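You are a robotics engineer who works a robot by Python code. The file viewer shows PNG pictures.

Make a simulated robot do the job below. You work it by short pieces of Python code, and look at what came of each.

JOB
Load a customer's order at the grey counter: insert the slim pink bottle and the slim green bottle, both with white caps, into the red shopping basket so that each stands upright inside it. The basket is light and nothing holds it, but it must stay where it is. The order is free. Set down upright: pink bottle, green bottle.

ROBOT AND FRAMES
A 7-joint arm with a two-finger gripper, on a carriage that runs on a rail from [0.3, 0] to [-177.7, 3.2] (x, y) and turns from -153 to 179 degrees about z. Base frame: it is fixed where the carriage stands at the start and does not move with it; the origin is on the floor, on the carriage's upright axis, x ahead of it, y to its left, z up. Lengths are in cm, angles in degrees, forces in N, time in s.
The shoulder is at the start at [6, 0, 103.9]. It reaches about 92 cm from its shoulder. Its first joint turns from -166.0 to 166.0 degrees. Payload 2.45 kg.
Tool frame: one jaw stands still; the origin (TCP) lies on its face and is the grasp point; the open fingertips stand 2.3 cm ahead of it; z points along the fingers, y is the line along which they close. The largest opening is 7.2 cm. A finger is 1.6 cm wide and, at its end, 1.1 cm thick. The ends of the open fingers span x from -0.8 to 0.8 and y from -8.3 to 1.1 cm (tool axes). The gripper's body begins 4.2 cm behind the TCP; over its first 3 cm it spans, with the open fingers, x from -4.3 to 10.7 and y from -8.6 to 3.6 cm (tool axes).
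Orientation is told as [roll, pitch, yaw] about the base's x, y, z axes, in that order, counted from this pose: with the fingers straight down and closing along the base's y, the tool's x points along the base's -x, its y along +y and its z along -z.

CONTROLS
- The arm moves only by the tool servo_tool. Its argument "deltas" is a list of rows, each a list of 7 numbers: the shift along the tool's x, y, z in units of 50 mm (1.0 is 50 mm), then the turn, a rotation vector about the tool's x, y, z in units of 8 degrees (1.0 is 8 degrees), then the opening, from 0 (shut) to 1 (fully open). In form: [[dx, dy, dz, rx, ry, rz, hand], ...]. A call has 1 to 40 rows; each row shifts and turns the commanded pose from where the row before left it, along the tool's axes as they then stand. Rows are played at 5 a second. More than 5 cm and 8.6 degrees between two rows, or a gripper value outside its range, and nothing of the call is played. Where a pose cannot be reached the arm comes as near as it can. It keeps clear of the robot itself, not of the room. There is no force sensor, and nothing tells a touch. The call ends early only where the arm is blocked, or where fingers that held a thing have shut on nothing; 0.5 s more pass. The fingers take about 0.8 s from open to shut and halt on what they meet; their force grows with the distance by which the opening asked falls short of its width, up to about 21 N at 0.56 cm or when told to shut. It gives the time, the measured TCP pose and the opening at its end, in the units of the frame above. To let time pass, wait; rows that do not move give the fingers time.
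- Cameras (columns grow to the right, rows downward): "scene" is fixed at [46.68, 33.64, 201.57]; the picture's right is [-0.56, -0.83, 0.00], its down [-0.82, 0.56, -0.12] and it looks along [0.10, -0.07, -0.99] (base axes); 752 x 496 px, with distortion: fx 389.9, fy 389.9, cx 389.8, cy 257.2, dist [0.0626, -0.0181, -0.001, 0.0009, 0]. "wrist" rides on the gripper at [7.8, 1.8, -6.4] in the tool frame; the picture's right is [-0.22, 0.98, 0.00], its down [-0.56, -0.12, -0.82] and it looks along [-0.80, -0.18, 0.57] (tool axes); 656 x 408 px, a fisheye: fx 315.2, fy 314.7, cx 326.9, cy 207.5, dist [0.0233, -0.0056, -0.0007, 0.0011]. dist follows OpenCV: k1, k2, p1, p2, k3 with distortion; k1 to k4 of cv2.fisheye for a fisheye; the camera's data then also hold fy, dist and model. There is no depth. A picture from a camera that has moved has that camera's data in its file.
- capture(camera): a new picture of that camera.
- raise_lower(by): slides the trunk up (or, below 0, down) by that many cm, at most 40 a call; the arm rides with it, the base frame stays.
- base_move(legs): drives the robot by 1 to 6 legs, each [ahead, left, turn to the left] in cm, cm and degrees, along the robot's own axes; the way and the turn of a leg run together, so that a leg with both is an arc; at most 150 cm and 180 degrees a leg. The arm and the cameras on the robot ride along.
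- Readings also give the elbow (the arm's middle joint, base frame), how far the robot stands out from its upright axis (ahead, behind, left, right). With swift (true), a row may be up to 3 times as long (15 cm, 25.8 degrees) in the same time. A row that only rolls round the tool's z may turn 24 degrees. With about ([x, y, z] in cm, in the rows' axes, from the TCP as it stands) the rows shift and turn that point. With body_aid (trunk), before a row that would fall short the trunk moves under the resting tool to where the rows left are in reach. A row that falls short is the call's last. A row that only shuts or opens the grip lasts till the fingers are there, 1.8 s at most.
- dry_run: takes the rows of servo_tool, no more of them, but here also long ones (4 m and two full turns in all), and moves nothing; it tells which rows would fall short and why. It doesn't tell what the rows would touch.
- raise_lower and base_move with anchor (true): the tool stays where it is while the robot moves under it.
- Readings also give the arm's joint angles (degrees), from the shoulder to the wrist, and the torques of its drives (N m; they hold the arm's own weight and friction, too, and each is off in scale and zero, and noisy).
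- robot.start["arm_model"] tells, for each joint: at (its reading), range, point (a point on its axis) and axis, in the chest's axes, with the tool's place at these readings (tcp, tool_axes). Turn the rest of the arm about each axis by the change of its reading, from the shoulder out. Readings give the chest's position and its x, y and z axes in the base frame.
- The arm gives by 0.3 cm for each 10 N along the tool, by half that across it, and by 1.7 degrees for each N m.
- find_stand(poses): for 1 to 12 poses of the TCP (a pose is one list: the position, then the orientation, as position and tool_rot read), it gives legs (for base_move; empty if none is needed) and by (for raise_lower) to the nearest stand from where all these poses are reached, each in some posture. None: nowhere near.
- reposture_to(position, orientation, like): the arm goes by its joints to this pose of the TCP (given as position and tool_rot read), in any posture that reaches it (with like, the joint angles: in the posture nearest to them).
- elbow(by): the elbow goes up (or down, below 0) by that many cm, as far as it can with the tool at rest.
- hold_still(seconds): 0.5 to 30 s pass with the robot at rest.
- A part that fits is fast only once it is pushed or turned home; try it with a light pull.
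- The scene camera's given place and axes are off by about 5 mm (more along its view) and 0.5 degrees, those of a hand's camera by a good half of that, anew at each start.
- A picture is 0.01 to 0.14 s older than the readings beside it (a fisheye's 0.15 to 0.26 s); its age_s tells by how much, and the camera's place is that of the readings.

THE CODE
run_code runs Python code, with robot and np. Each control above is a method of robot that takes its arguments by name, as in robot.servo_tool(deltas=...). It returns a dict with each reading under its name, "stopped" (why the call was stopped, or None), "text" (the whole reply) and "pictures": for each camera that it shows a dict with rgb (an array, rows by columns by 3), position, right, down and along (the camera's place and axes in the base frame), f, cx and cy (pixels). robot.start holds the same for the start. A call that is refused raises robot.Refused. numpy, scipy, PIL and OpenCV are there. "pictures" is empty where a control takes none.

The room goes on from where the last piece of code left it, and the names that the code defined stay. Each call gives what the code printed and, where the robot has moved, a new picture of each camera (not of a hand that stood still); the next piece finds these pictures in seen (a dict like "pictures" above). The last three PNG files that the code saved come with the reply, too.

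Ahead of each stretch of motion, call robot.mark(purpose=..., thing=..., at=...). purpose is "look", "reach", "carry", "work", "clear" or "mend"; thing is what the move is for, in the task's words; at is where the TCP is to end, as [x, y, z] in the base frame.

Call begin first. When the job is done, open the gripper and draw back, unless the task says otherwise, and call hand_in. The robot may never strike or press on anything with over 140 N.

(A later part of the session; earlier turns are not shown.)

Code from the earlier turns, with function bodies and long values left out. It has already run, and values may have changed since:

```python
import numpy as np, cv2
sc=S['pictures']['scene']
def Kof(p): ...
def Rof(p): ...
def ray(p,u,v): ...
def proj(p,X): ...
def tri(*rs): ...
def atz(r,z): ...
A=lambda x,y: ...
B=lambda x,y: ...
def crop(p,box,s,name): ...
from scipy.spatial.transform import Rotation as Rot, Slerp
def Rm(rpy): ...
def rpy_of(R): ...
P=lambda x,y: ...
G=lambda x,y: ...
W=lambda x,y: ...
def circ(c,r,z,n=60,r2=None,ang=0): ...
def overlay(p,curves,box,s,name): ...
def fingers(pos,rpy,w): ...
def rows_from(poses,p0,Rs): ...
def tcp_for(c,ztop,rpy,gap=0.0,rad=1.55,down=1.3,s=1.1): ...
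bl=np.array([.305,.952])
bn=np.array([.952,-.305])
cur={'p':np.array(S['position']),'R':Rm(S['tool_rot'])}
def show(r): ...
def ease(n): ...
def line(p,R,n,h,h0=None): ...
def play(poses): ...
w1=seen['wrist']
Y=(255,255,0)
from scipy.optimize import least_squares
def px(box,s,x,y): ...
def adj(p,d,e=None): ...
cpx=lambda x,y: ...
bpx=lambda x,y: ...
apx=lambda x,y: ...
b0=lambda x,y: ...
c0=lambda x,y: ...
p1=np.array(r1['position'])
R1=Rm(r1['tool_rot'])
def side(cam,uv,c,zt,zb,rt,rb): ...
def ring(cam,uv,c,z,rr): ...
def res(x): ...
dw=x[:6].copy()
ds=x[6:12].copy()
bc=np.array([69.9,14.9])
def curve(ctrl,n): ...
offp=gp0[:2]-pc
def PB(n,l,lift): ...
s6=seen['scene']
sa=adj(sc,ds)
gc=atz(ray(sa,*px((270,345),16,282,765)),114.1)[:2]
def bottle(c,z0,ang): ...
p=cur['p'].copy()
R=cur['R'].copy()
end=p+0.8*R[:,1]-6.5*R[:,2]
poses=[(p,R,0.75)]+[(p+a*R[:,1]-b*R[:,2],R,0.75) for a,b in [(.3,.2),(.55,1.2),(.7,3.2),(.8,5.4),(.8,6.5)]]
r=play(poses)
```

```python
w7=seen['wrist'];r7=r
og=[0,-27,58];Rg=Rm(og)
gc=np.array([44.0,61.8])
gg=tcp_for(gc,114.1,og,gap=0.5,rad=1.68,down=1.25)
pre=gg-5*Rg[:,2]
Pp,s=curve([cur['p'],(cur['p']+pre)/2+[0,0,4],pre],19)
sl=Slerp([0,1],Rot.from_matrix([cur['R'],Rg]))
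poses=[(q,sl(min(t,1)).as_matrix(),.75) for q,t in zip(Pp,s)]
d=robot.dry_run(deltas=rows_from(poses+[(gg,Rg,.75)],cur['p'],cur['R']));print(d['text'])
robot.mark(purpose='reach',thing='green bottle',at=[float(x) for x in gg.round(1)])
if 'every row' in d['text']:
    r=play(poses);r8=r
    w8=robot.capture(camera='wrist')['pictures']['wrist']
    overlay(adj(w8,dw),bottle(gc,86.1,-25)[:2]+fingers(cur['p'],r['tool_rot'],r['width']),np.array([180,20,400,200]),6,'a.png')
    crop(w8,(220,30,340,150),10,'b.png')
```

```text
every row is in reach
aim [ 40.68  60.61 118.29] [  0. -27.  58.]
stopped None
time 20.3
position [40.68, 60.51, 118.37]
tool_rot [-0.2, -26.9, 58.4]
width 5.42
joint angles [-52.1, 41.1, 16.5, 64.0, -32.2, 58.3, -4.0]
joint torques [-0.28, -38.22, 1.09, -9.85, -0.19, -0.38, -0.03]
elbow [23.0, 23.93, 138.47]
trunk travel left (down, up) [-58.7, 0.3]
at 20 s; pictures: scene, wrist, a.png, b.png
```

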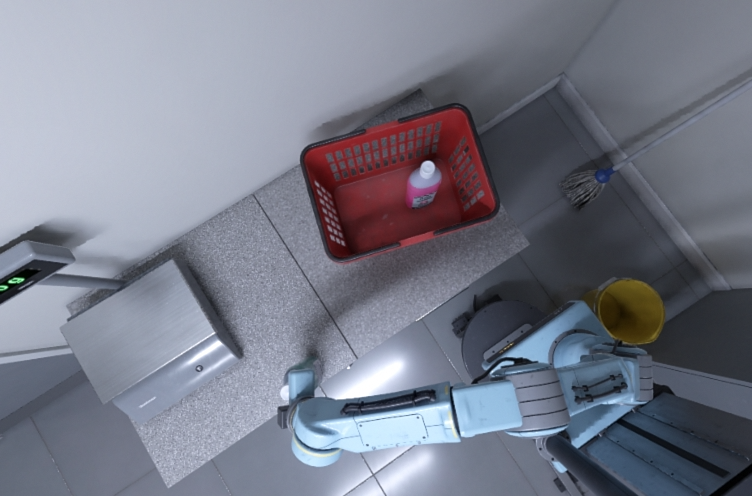

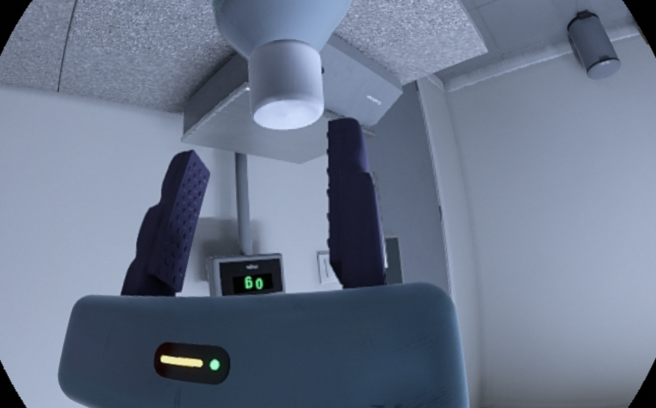

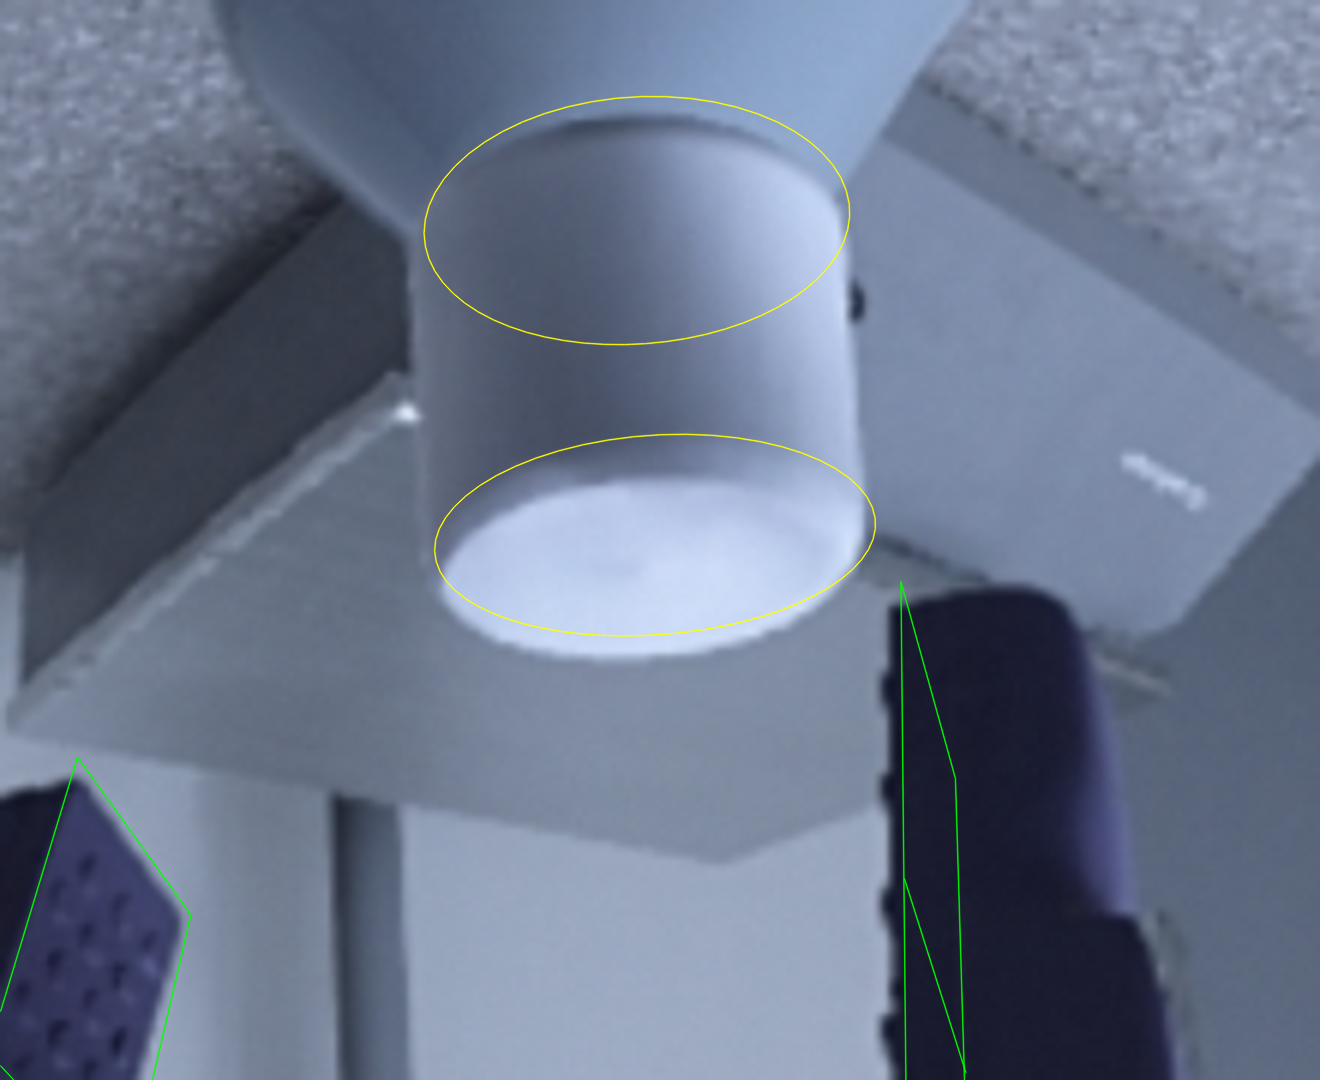

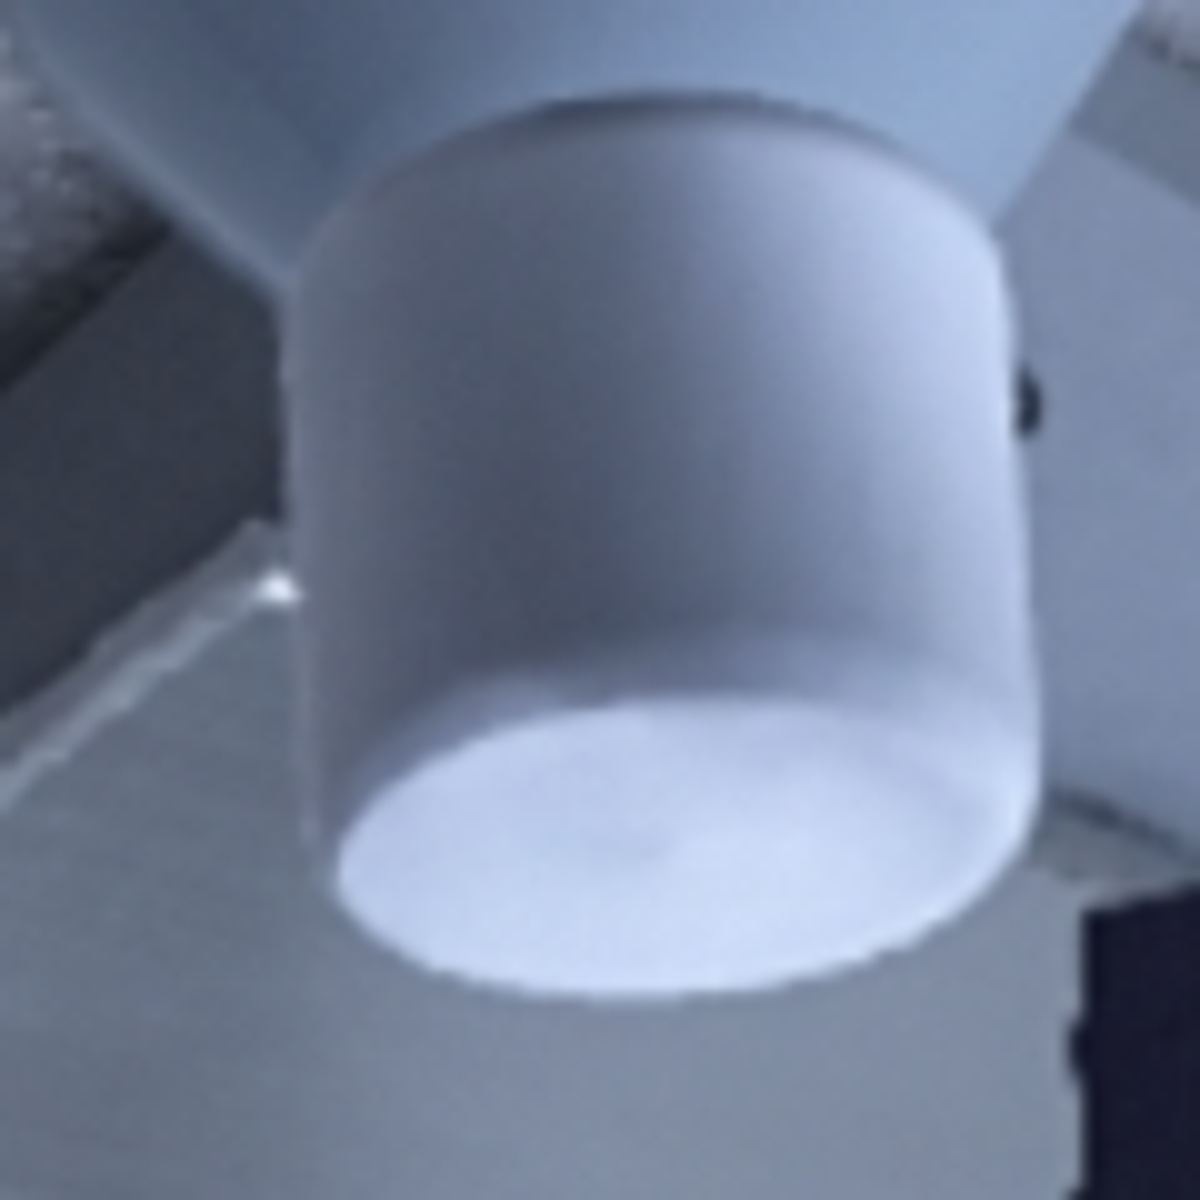

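```python
Cf=adj(w1,dw);tp=R1.T@(Cf['position']-p1);tR=Rof(Cf)@R1
def camfrom(w,r):
    q=dict(w);R=Rm(r['tool_rot']);q['position']=np.array(r['position'])+R@tp;q['right'],q['down'],q['along']=tR@R.T;return q
C8=camfrom(w8,r8)
def rg(x):
    c=x[:2];zt=x[2];zb=zt-2.9
    o=[side(C8,bpx(*uv),c,zt,zb,1.63,1.72)/.03 for uv in [(282,380),(302,780),(1008,300),(1040,750)]]
    o+=[ring(C8,bpx(630,998),c,zt,1.53)/.04]+[ring(C8,bpx(*uv),c,zb,1.72)/.04 for uv in [(680,102),(400,165),(900,160)]]
    return o+list((c-gc)/.4)+[(zt-114.1)/.3]
f=least_squares(rg,[*gc,114.1]);print(f.x,f.fun)
if np.linalg.norm(f.x-[*gc,114.1])<.8:
    gc=f.x[:2].copy();gz=f.x[2]
    gg=tcp_for(gc,gz,og,gap=0.22,rad=1.68,down=1.25)
    robot.mark(purpose='reach',thing='green bottle',at=[float(x) for x in gg.round(1)])
    r=play(line(gg,Rg,6,0.75));r9=r
```

```text
[ 43.92  61.65 114.33] [ 0.53 -0.31  0.16  0.33 -0.   -0.02  0.37 -0.54 -0.2  -0.37  0.78]
aim [ 42.04  62.23 114.06] [  0. -27.  58.]
stopped None
time 21.9
position [42.05, 62.34, 114.07]
tool_rot [-0.2, -26.9, 57.7]
width 5.42
joint angles [-52.8, 46.3, 15.6, 61.3, -32.2, 55.2, -2.4]
joint torques [-0.54, -41.51, 0.76, -9.58, -0.27, -0.43, 0.03]
elbow [24.63, 26.28, 135.7]
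trunk travel left (down, up) [-58.7, 0.3]
at 22 s; pictures: scene, wrist
```

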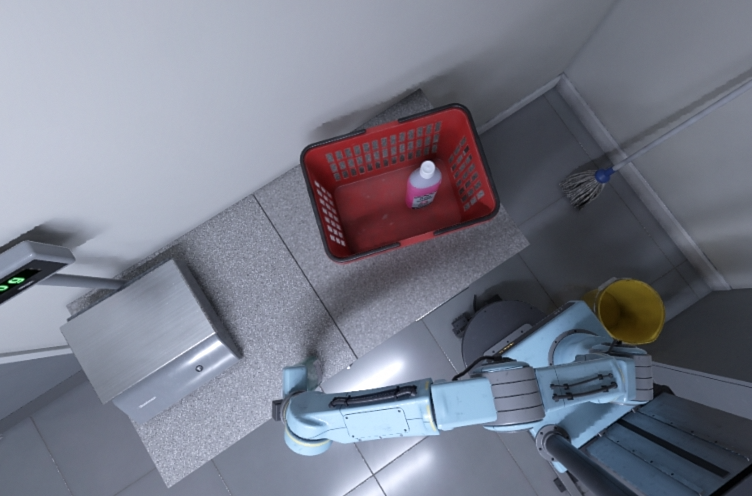

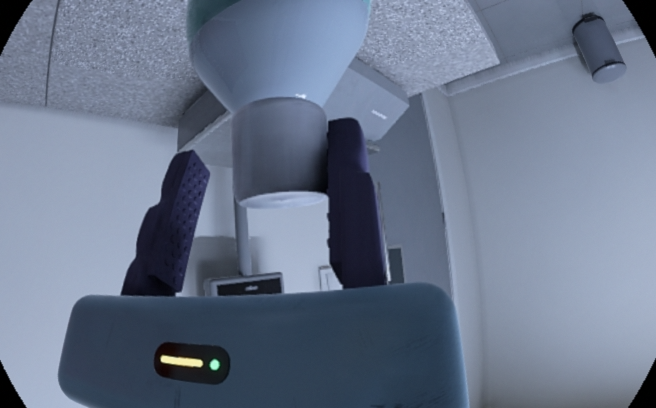

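```python
g0=np.array(r9['position']);offt=Rg.T@(g0-np.r_[gc+0.2*Rg[:2,1],g0[2]])
def XB(n,l,lift): return np.r_[bc+n*bn+l*bl,g0[2]+lift]
a0=g0-Rg@offt
ctrl=[a0,a0+[0,0,13],XB(-32,20,28),XB(-17,6.5,27.8),XB(-4,5.3,27.6),XB(-.7,5.8,14),XB(-.5,5.8,1.7)]
Pp,s=curve(ctrl,33)
u=np.clip((s-.04)/.6,0,1);yaw=58+(10-58)*u*u*(3-2*u)
gposes=[];t=np.linspace(0,1,200)
def rect(a,b,z): 
    c=[(-a,-b),(-a,b),(a,b),(a,-b),(-a,-b)]
    q=np.vstack([np.outer(1-t,c[i])+np.outer(t,c[i+1]) for i in range(4)]);return np.c_[bc+q[:,:1]*bn+q[:,1:]*bl,np.full(len(q),z)]
rim=np.vstack([rect(15.3,21.4,110.5),rect(13.6,19.7,110.5)])
from scipy.spatial import cKDTree
kd=cKDTree(rim)
for q,y in zip(Pp,yaw):
    R=Rm([0,-27,y]);p=q+R@offt;gposes.append((p,R,0))
    zb=86.1+q[2]-g0[2];body=np.vstack([circ(q,4.4,z,r2=3,ang=-25+y-58) for z in np.arange(zb,zb+22,1)])
    d=q[:2]-bc
    print(np.array([d@bn,d@bl,zb,y,kd.query(body)[0].min(),np.linalg.norm(p-18.16*R[:,2]-[6,0,110.4])]))
print(robot.dry_run(deltas=rows_from(gposes,g0,Rg))['text'])
```

```text
[-39.18  36.63  86.34  58.    24.4   66.86]
[-39.18  36.62  87.03  58.    24.31  67.06]
[-39.15  36.56  88.15  58.    24.17  67.37]
[-39.09  36.42  89.66  58.    23.99  67.75]
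[-38.96  36.12  91.51  57.81  23.71  68.18]
[-38.72  35.6   93.66  57.16  23.22  68.61]
[-38.35  34.8   96.03  55.89  22.46  69.  ]
[-37.81  33.64  98.53  53.91  21.36  69.3 ]
[-37.06  32.11 101.07  51.16  19.95  69.49]
[-36.1   30.19 103.55  47.65  18.22  69.55]
[-34.9   27.93 105.88  43.45  16.29  69.5 ]
[-33.45  25.37 108.02  38.71  14.29  69.36]
[-31.74  22.6  109.9   33.6   12.4   69.17]
[-29.73  19.7  111.48  28.38  10.54  68.98]
[-27.37  16.79 112.69  23.31   8.54  68.82]
[-24.68  13.96 113.48  18.68   6.4   68.69]
[-21.67  11.36 113.85  14.78   4.34  68.68]
[-18.37   9.13 113.91  11.91   3.41  68.91]
[-14.83   7.41 113.84  10.29   3.34  69.59]
[-11.16   6.29 113.47  10.     2.97  70.58]
[ -7.66   5.75 112.24  10.     2.98  71.38]
[ -4.95   5.61 109.86  10.     5.14  71.39]
[ -3.25   5.62 106.85  10.     6.84  70.66]
[ -2.2    5.66 103.75  10.     7.88  69.63]
[ -1.55   5.7  100.76  10.     8.54  68.53]
[-1.13  5.74 97.98 10.    8.96 67.48]
[-0.87  5.76 95.46 10.    9.21 66.53]
[-0.7   5.78 93.25 10.    9.38 65.71]
[-0.6   5.79 91.37 10.    9.48 65.04]
[-0.55  5.79 89.85 10.    9.54 64.52]
[-0.52  5.8  88.73 10.    9.59 64.14]
[-0.5   5.8  88.04 10.    9.69 63.91]
[-0.5   5.8  87.8  10.    9.73 63.83]
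every row is in reach
at 22 s; pictures: scene, wrist
```

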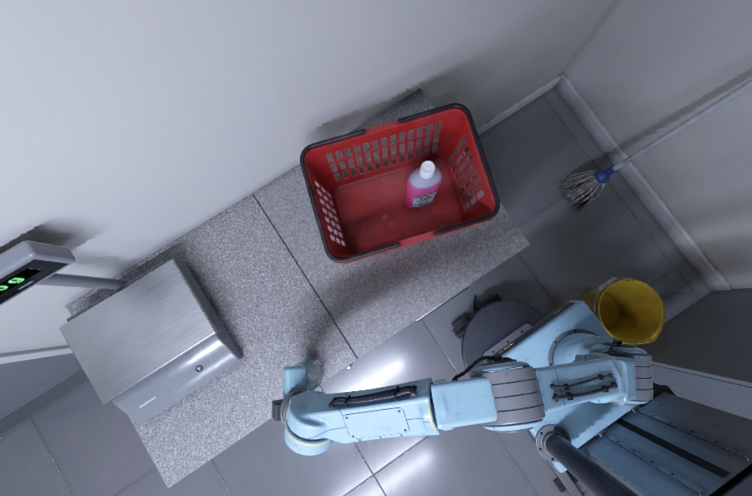

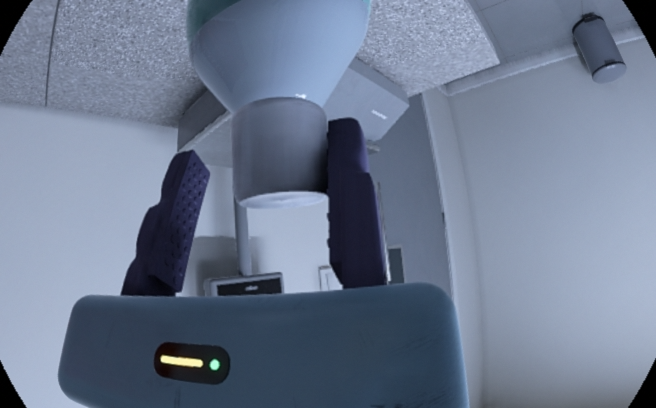

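```python
r=robot.servo_tool(deltas=[[0,0,0,0,0,0,0]]);show(r);r10=r
```

```text
stopped None
time 22.8
position [42.09, 62.33, 114.07]
tool_rot [0.2, -26.9, 57.7]
width 3.3
joint angles [-52.7, 46.3, 15.8, 61.4, -32.0, 55.1, -2.5]
joint torques [-0.87, -41.27, 1.6, -9.69, -0.09, -0.32, 0.01]
elbow [24.51, 26.1, 135.6]
trunk travel left (down, up) [-58.7, 0.3]
at 23 s; pictures: scene, wrist
```

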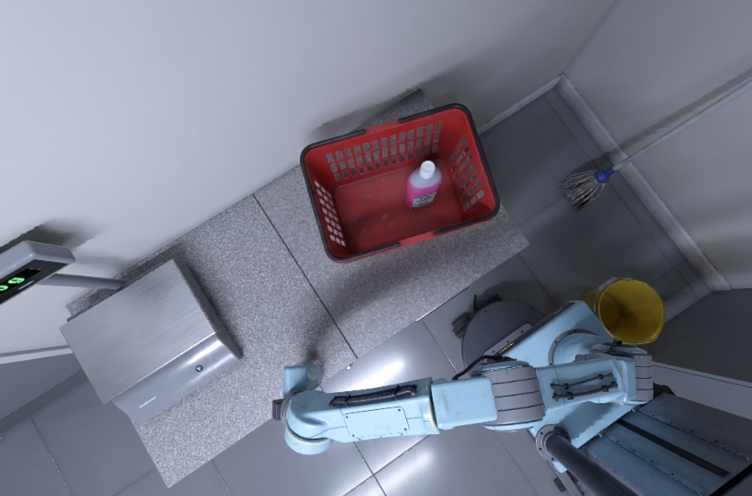

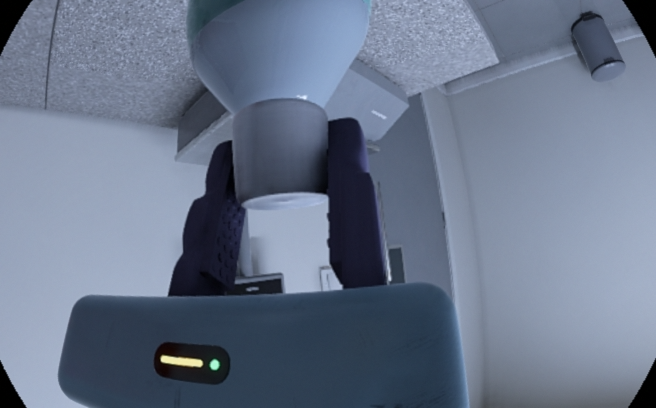

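```python
w10=seen['wrist']
robot.mark(purpose='carry',thing='green bottle',at=[float(x) for x in (gposes[-1][0]-[0,0,1.2]).round(1)])
cur['p']=g0.copy();cur['R']=Rg.copy()
r=play(gposes);r11=r
```

```text
aim [ 70.49  22.23 115.77] [  0. -27.  10.]
stopped None
time 29.9
position [70.45, 22.03, 115.52]
tool_rot [0.3, -26.9, 9.6]
width 3.3
joint angles [-19.5, 38.7, 1.0, 72.2, -20.4, 49.8, 1.5]
joint torques [-0.29, -45.74, -0.37, -13.92, -0.48, -0.83, -0.09]
elbow [32.61, 9.32, 139.93]
trunk travel left (down, up) [-58.7, 0.3]
at 30 s; pictures: scene, wrist
```

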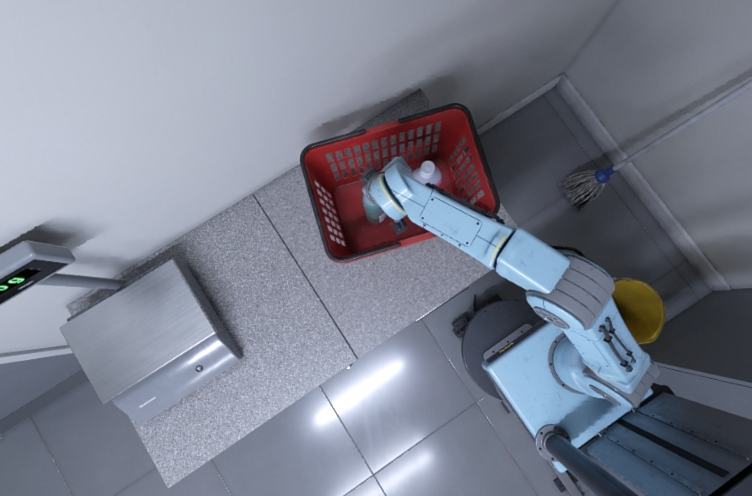

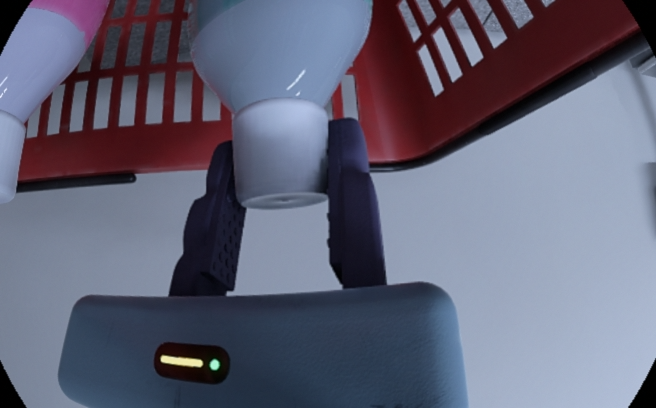

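```python
w11=seen['wrist']
r=play(line(cur['p']-[0,0,1.35],cur['R'],4,0));r12=r
s12=robot.capture(camera='scene')['pictures']['scene']
ax=cur['p']-cur['R']@offt
overlay(adj(s12,ds),bottle(ax[:2],86.7,-73),np.array([335,140,455,250]),9,'b.png')
```

```text
aim [ 70.45  22.03 114.17] [  0.3 -26.9   9.6]
stopped None
time 31.2
position [70.27, 22.02, 114.57]
tool_rot [0.2, -27.0, 9.8]
width 3.24
joint angles [-19.6, 38.9, 0.8, 73.6, -20.1, 47.7, 2.5]
joint torques [0.66, -37.13, -0.35, -9.07, -0.32, -0.24, -0.1]
elbow [32.84, 9.6, 139.51]
trunk travel left (down, up) [-58.7, 0.3]
at 31 s; pictures: scene, wrist, b.png
```

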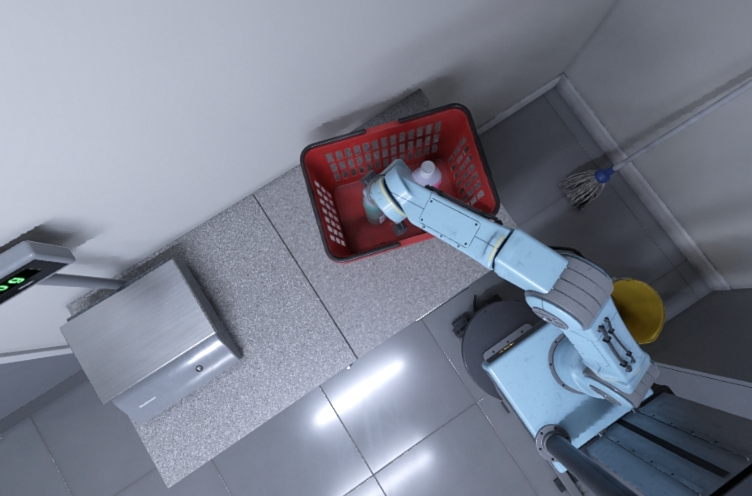

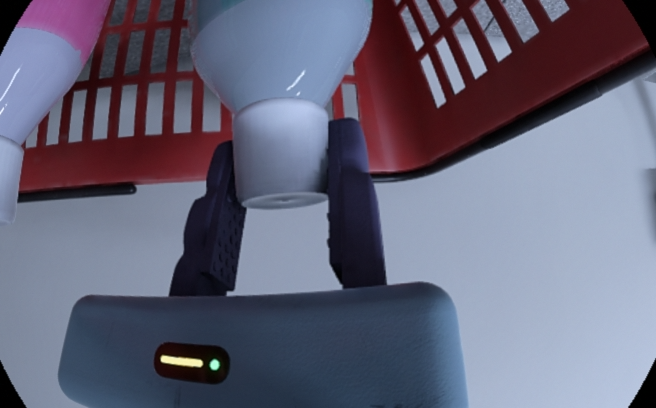

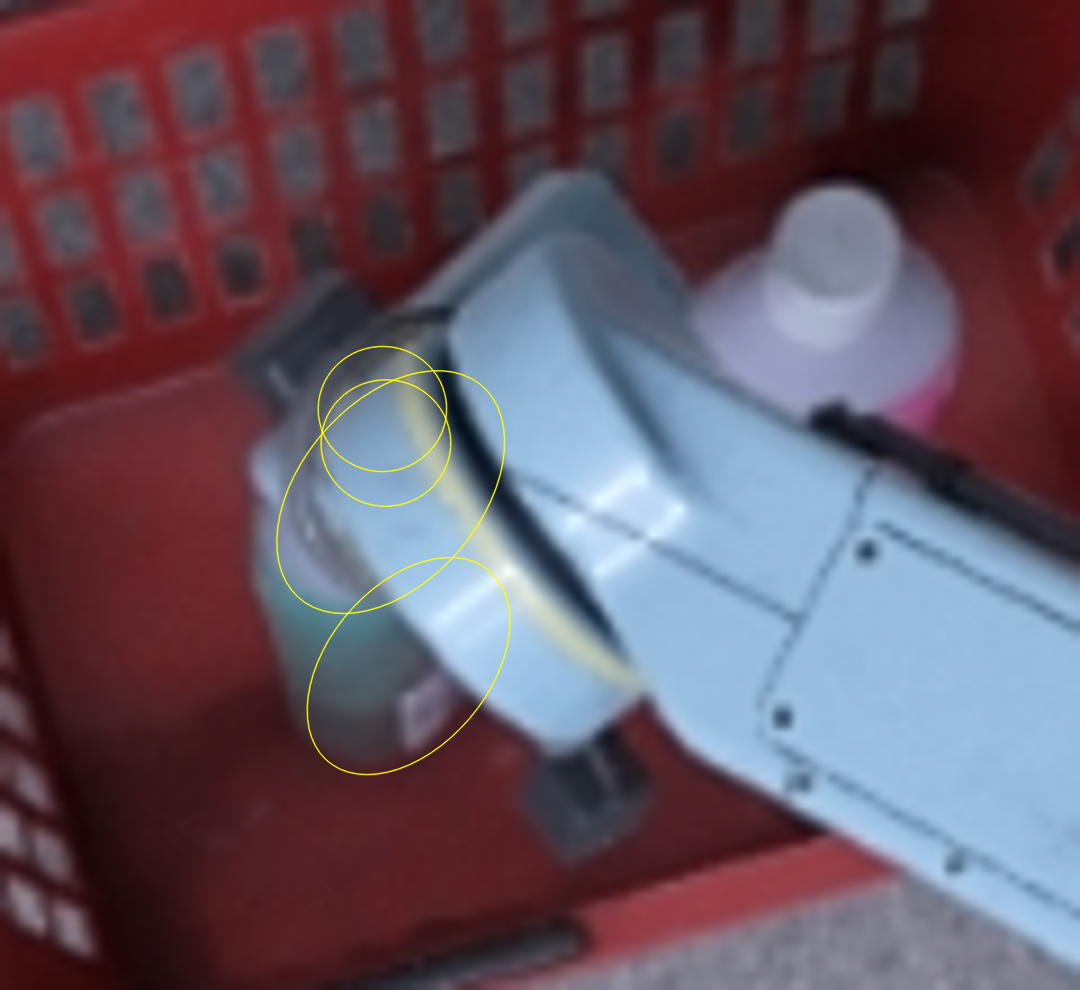

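```python
p=cur['p'].copy();R=cur['R'].copy()
end=p+0.8*R[:,1]+np.array([-15,-2.5,15])
robot.mark(purpose='clear',thing='green bottle',at=[float(x) for x in end.round(1)])
Pp,s=curve([p+.3*R[:,1],p+.7*R[:,1]-3*R[:,2],p+.8*R[:,1]-10*R[:,2],end],11)
poses=[(p,R,0.75)]+[(q,R,min(1,.75+.25*t)) for q,t in zip(Pp,s)]
r=play(poses);r13=r
```

```text
aim [ 55.13  20.31 129.57] [  0.2 -27.    9.8]
stopped None
time 34.5
position [55.29, 20.25, 129.3]
tool_rot [0.0, -27.1, 9.7]
width 7.17
joint angles [-24.7, 13.0, 0.1, 90.2, -24.7, 59.5, 3.0]
joint torques [-0.55, -23.45, -0.03, -10.45, -0.31, -0.26, 0.05]
elbow [18.04, 5.59, 149.34]
trunk travel left (down, up) [-58.7, 0.3]
at 34 s; pictures: scene, wrist
```

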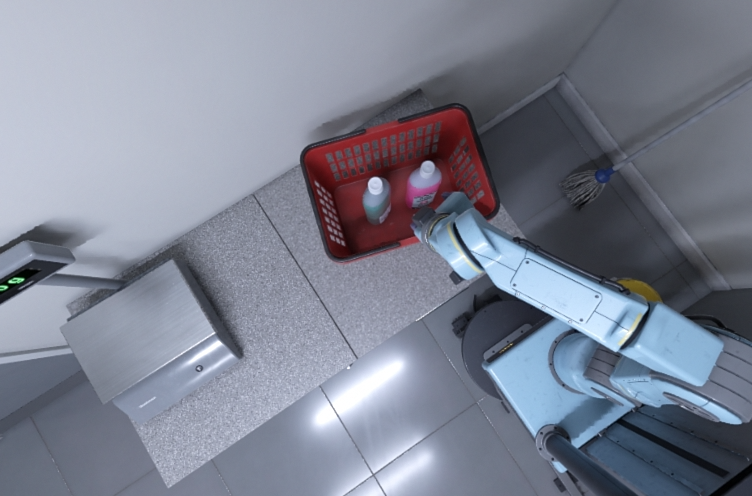

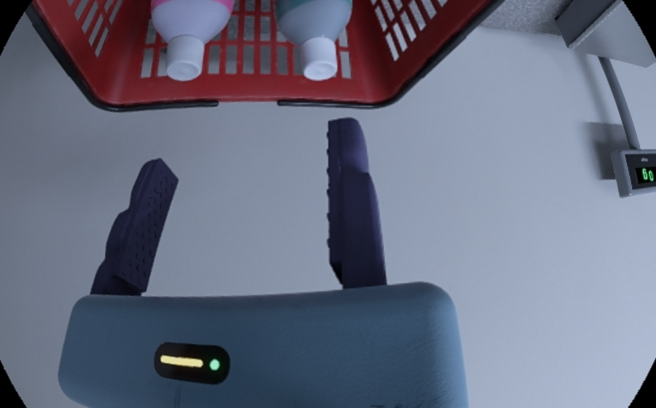

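```python
se=adj(seen['scene'],ds);we=adj(seen['wrist'],dw)
a=tri(ray(se,427.6,167),ray(we,184,71));b=tri(ray(se,375.3,184),ray(we,320,71));print(a,b)
overlay(se,bottle(a[0][:2],86.7,71)+bottle(b[0][:2],86.7,-73),np.array([290,90,510,280]),6,'a.png')
ga=cv2.cvtColor(sc['rgb'],cv2.COLOR_RGB2LAB)[...,1].astype(np.float32);gb=cv2.cvtColor(se['rgb'],cv2.COLOR_RGB2LAB)[...,1].astype(np.float32)
for sl_ in (np.s_[135:270,290:355],np.s_[95:160,420:495]):
    print('basket shift px',cv2.findTransformECC(ga[sl_].copy(),gb[sl_].copy(),np.eye(2,3,dtype=np.float32),cv2.MOTION_TRANSLATION)[1][:,2])
```

```text
(array([ 68.01,   8.29, 114.4 ]), [0.04, 0.04]) (array([ 71.46,  20.46, 114.43]), [0.06, 0.06])
basket shift px [-0.03 -0.04]
basket shift px [ 0.18 -0.58]
at 34 s; pictures: a.png
```

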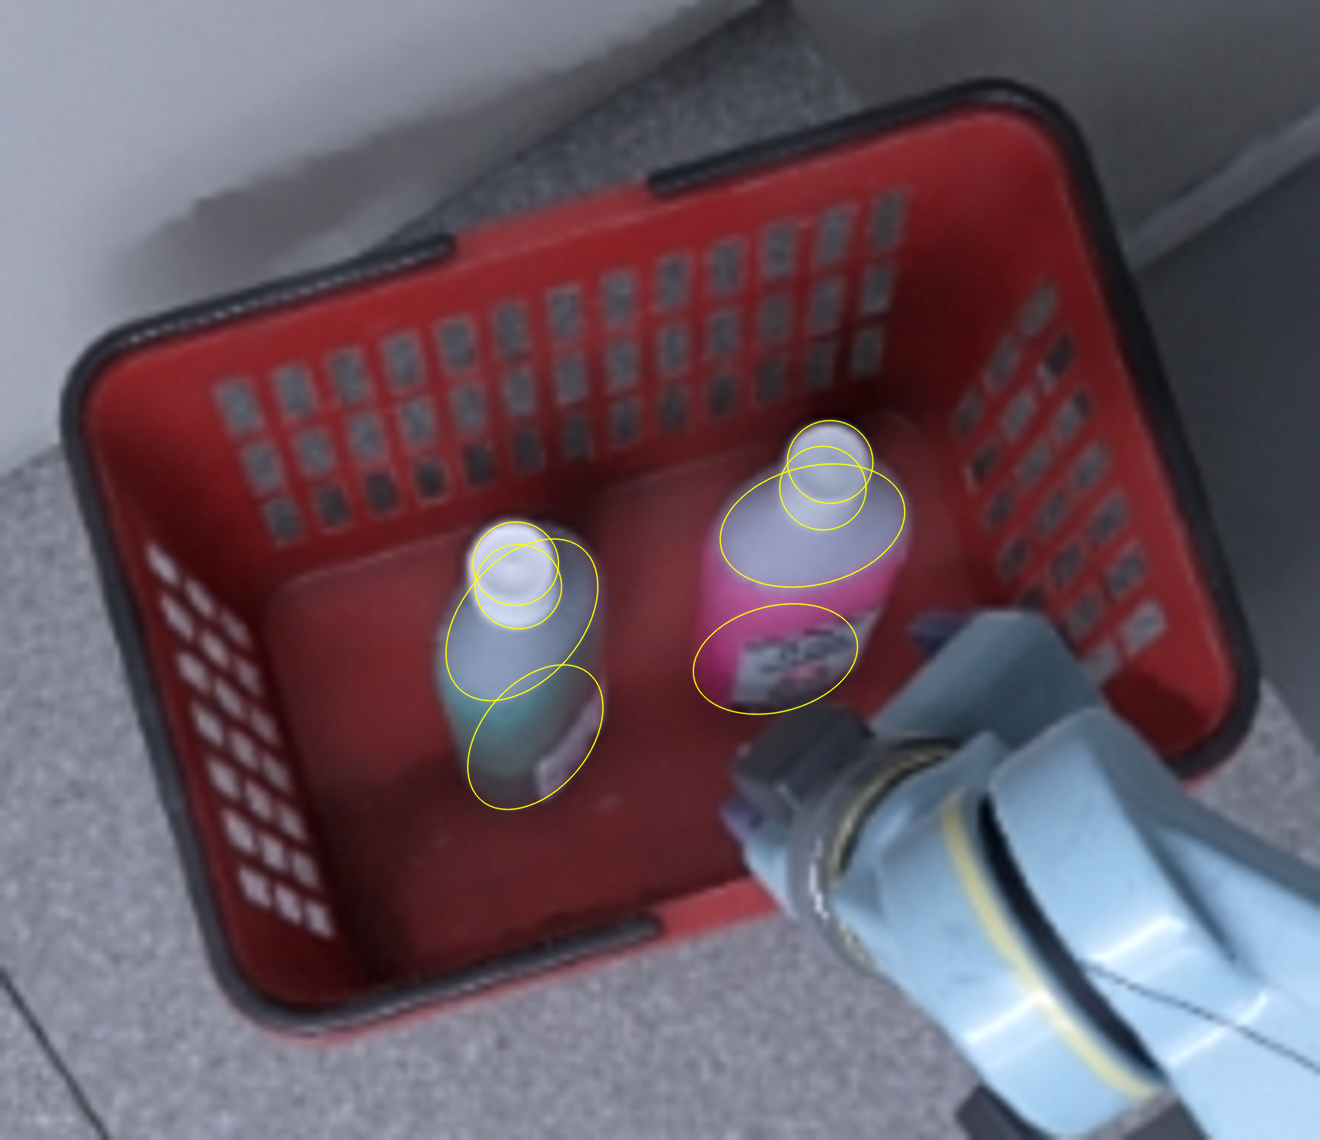

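Request:
hand_in()

```text
Handed in.
```

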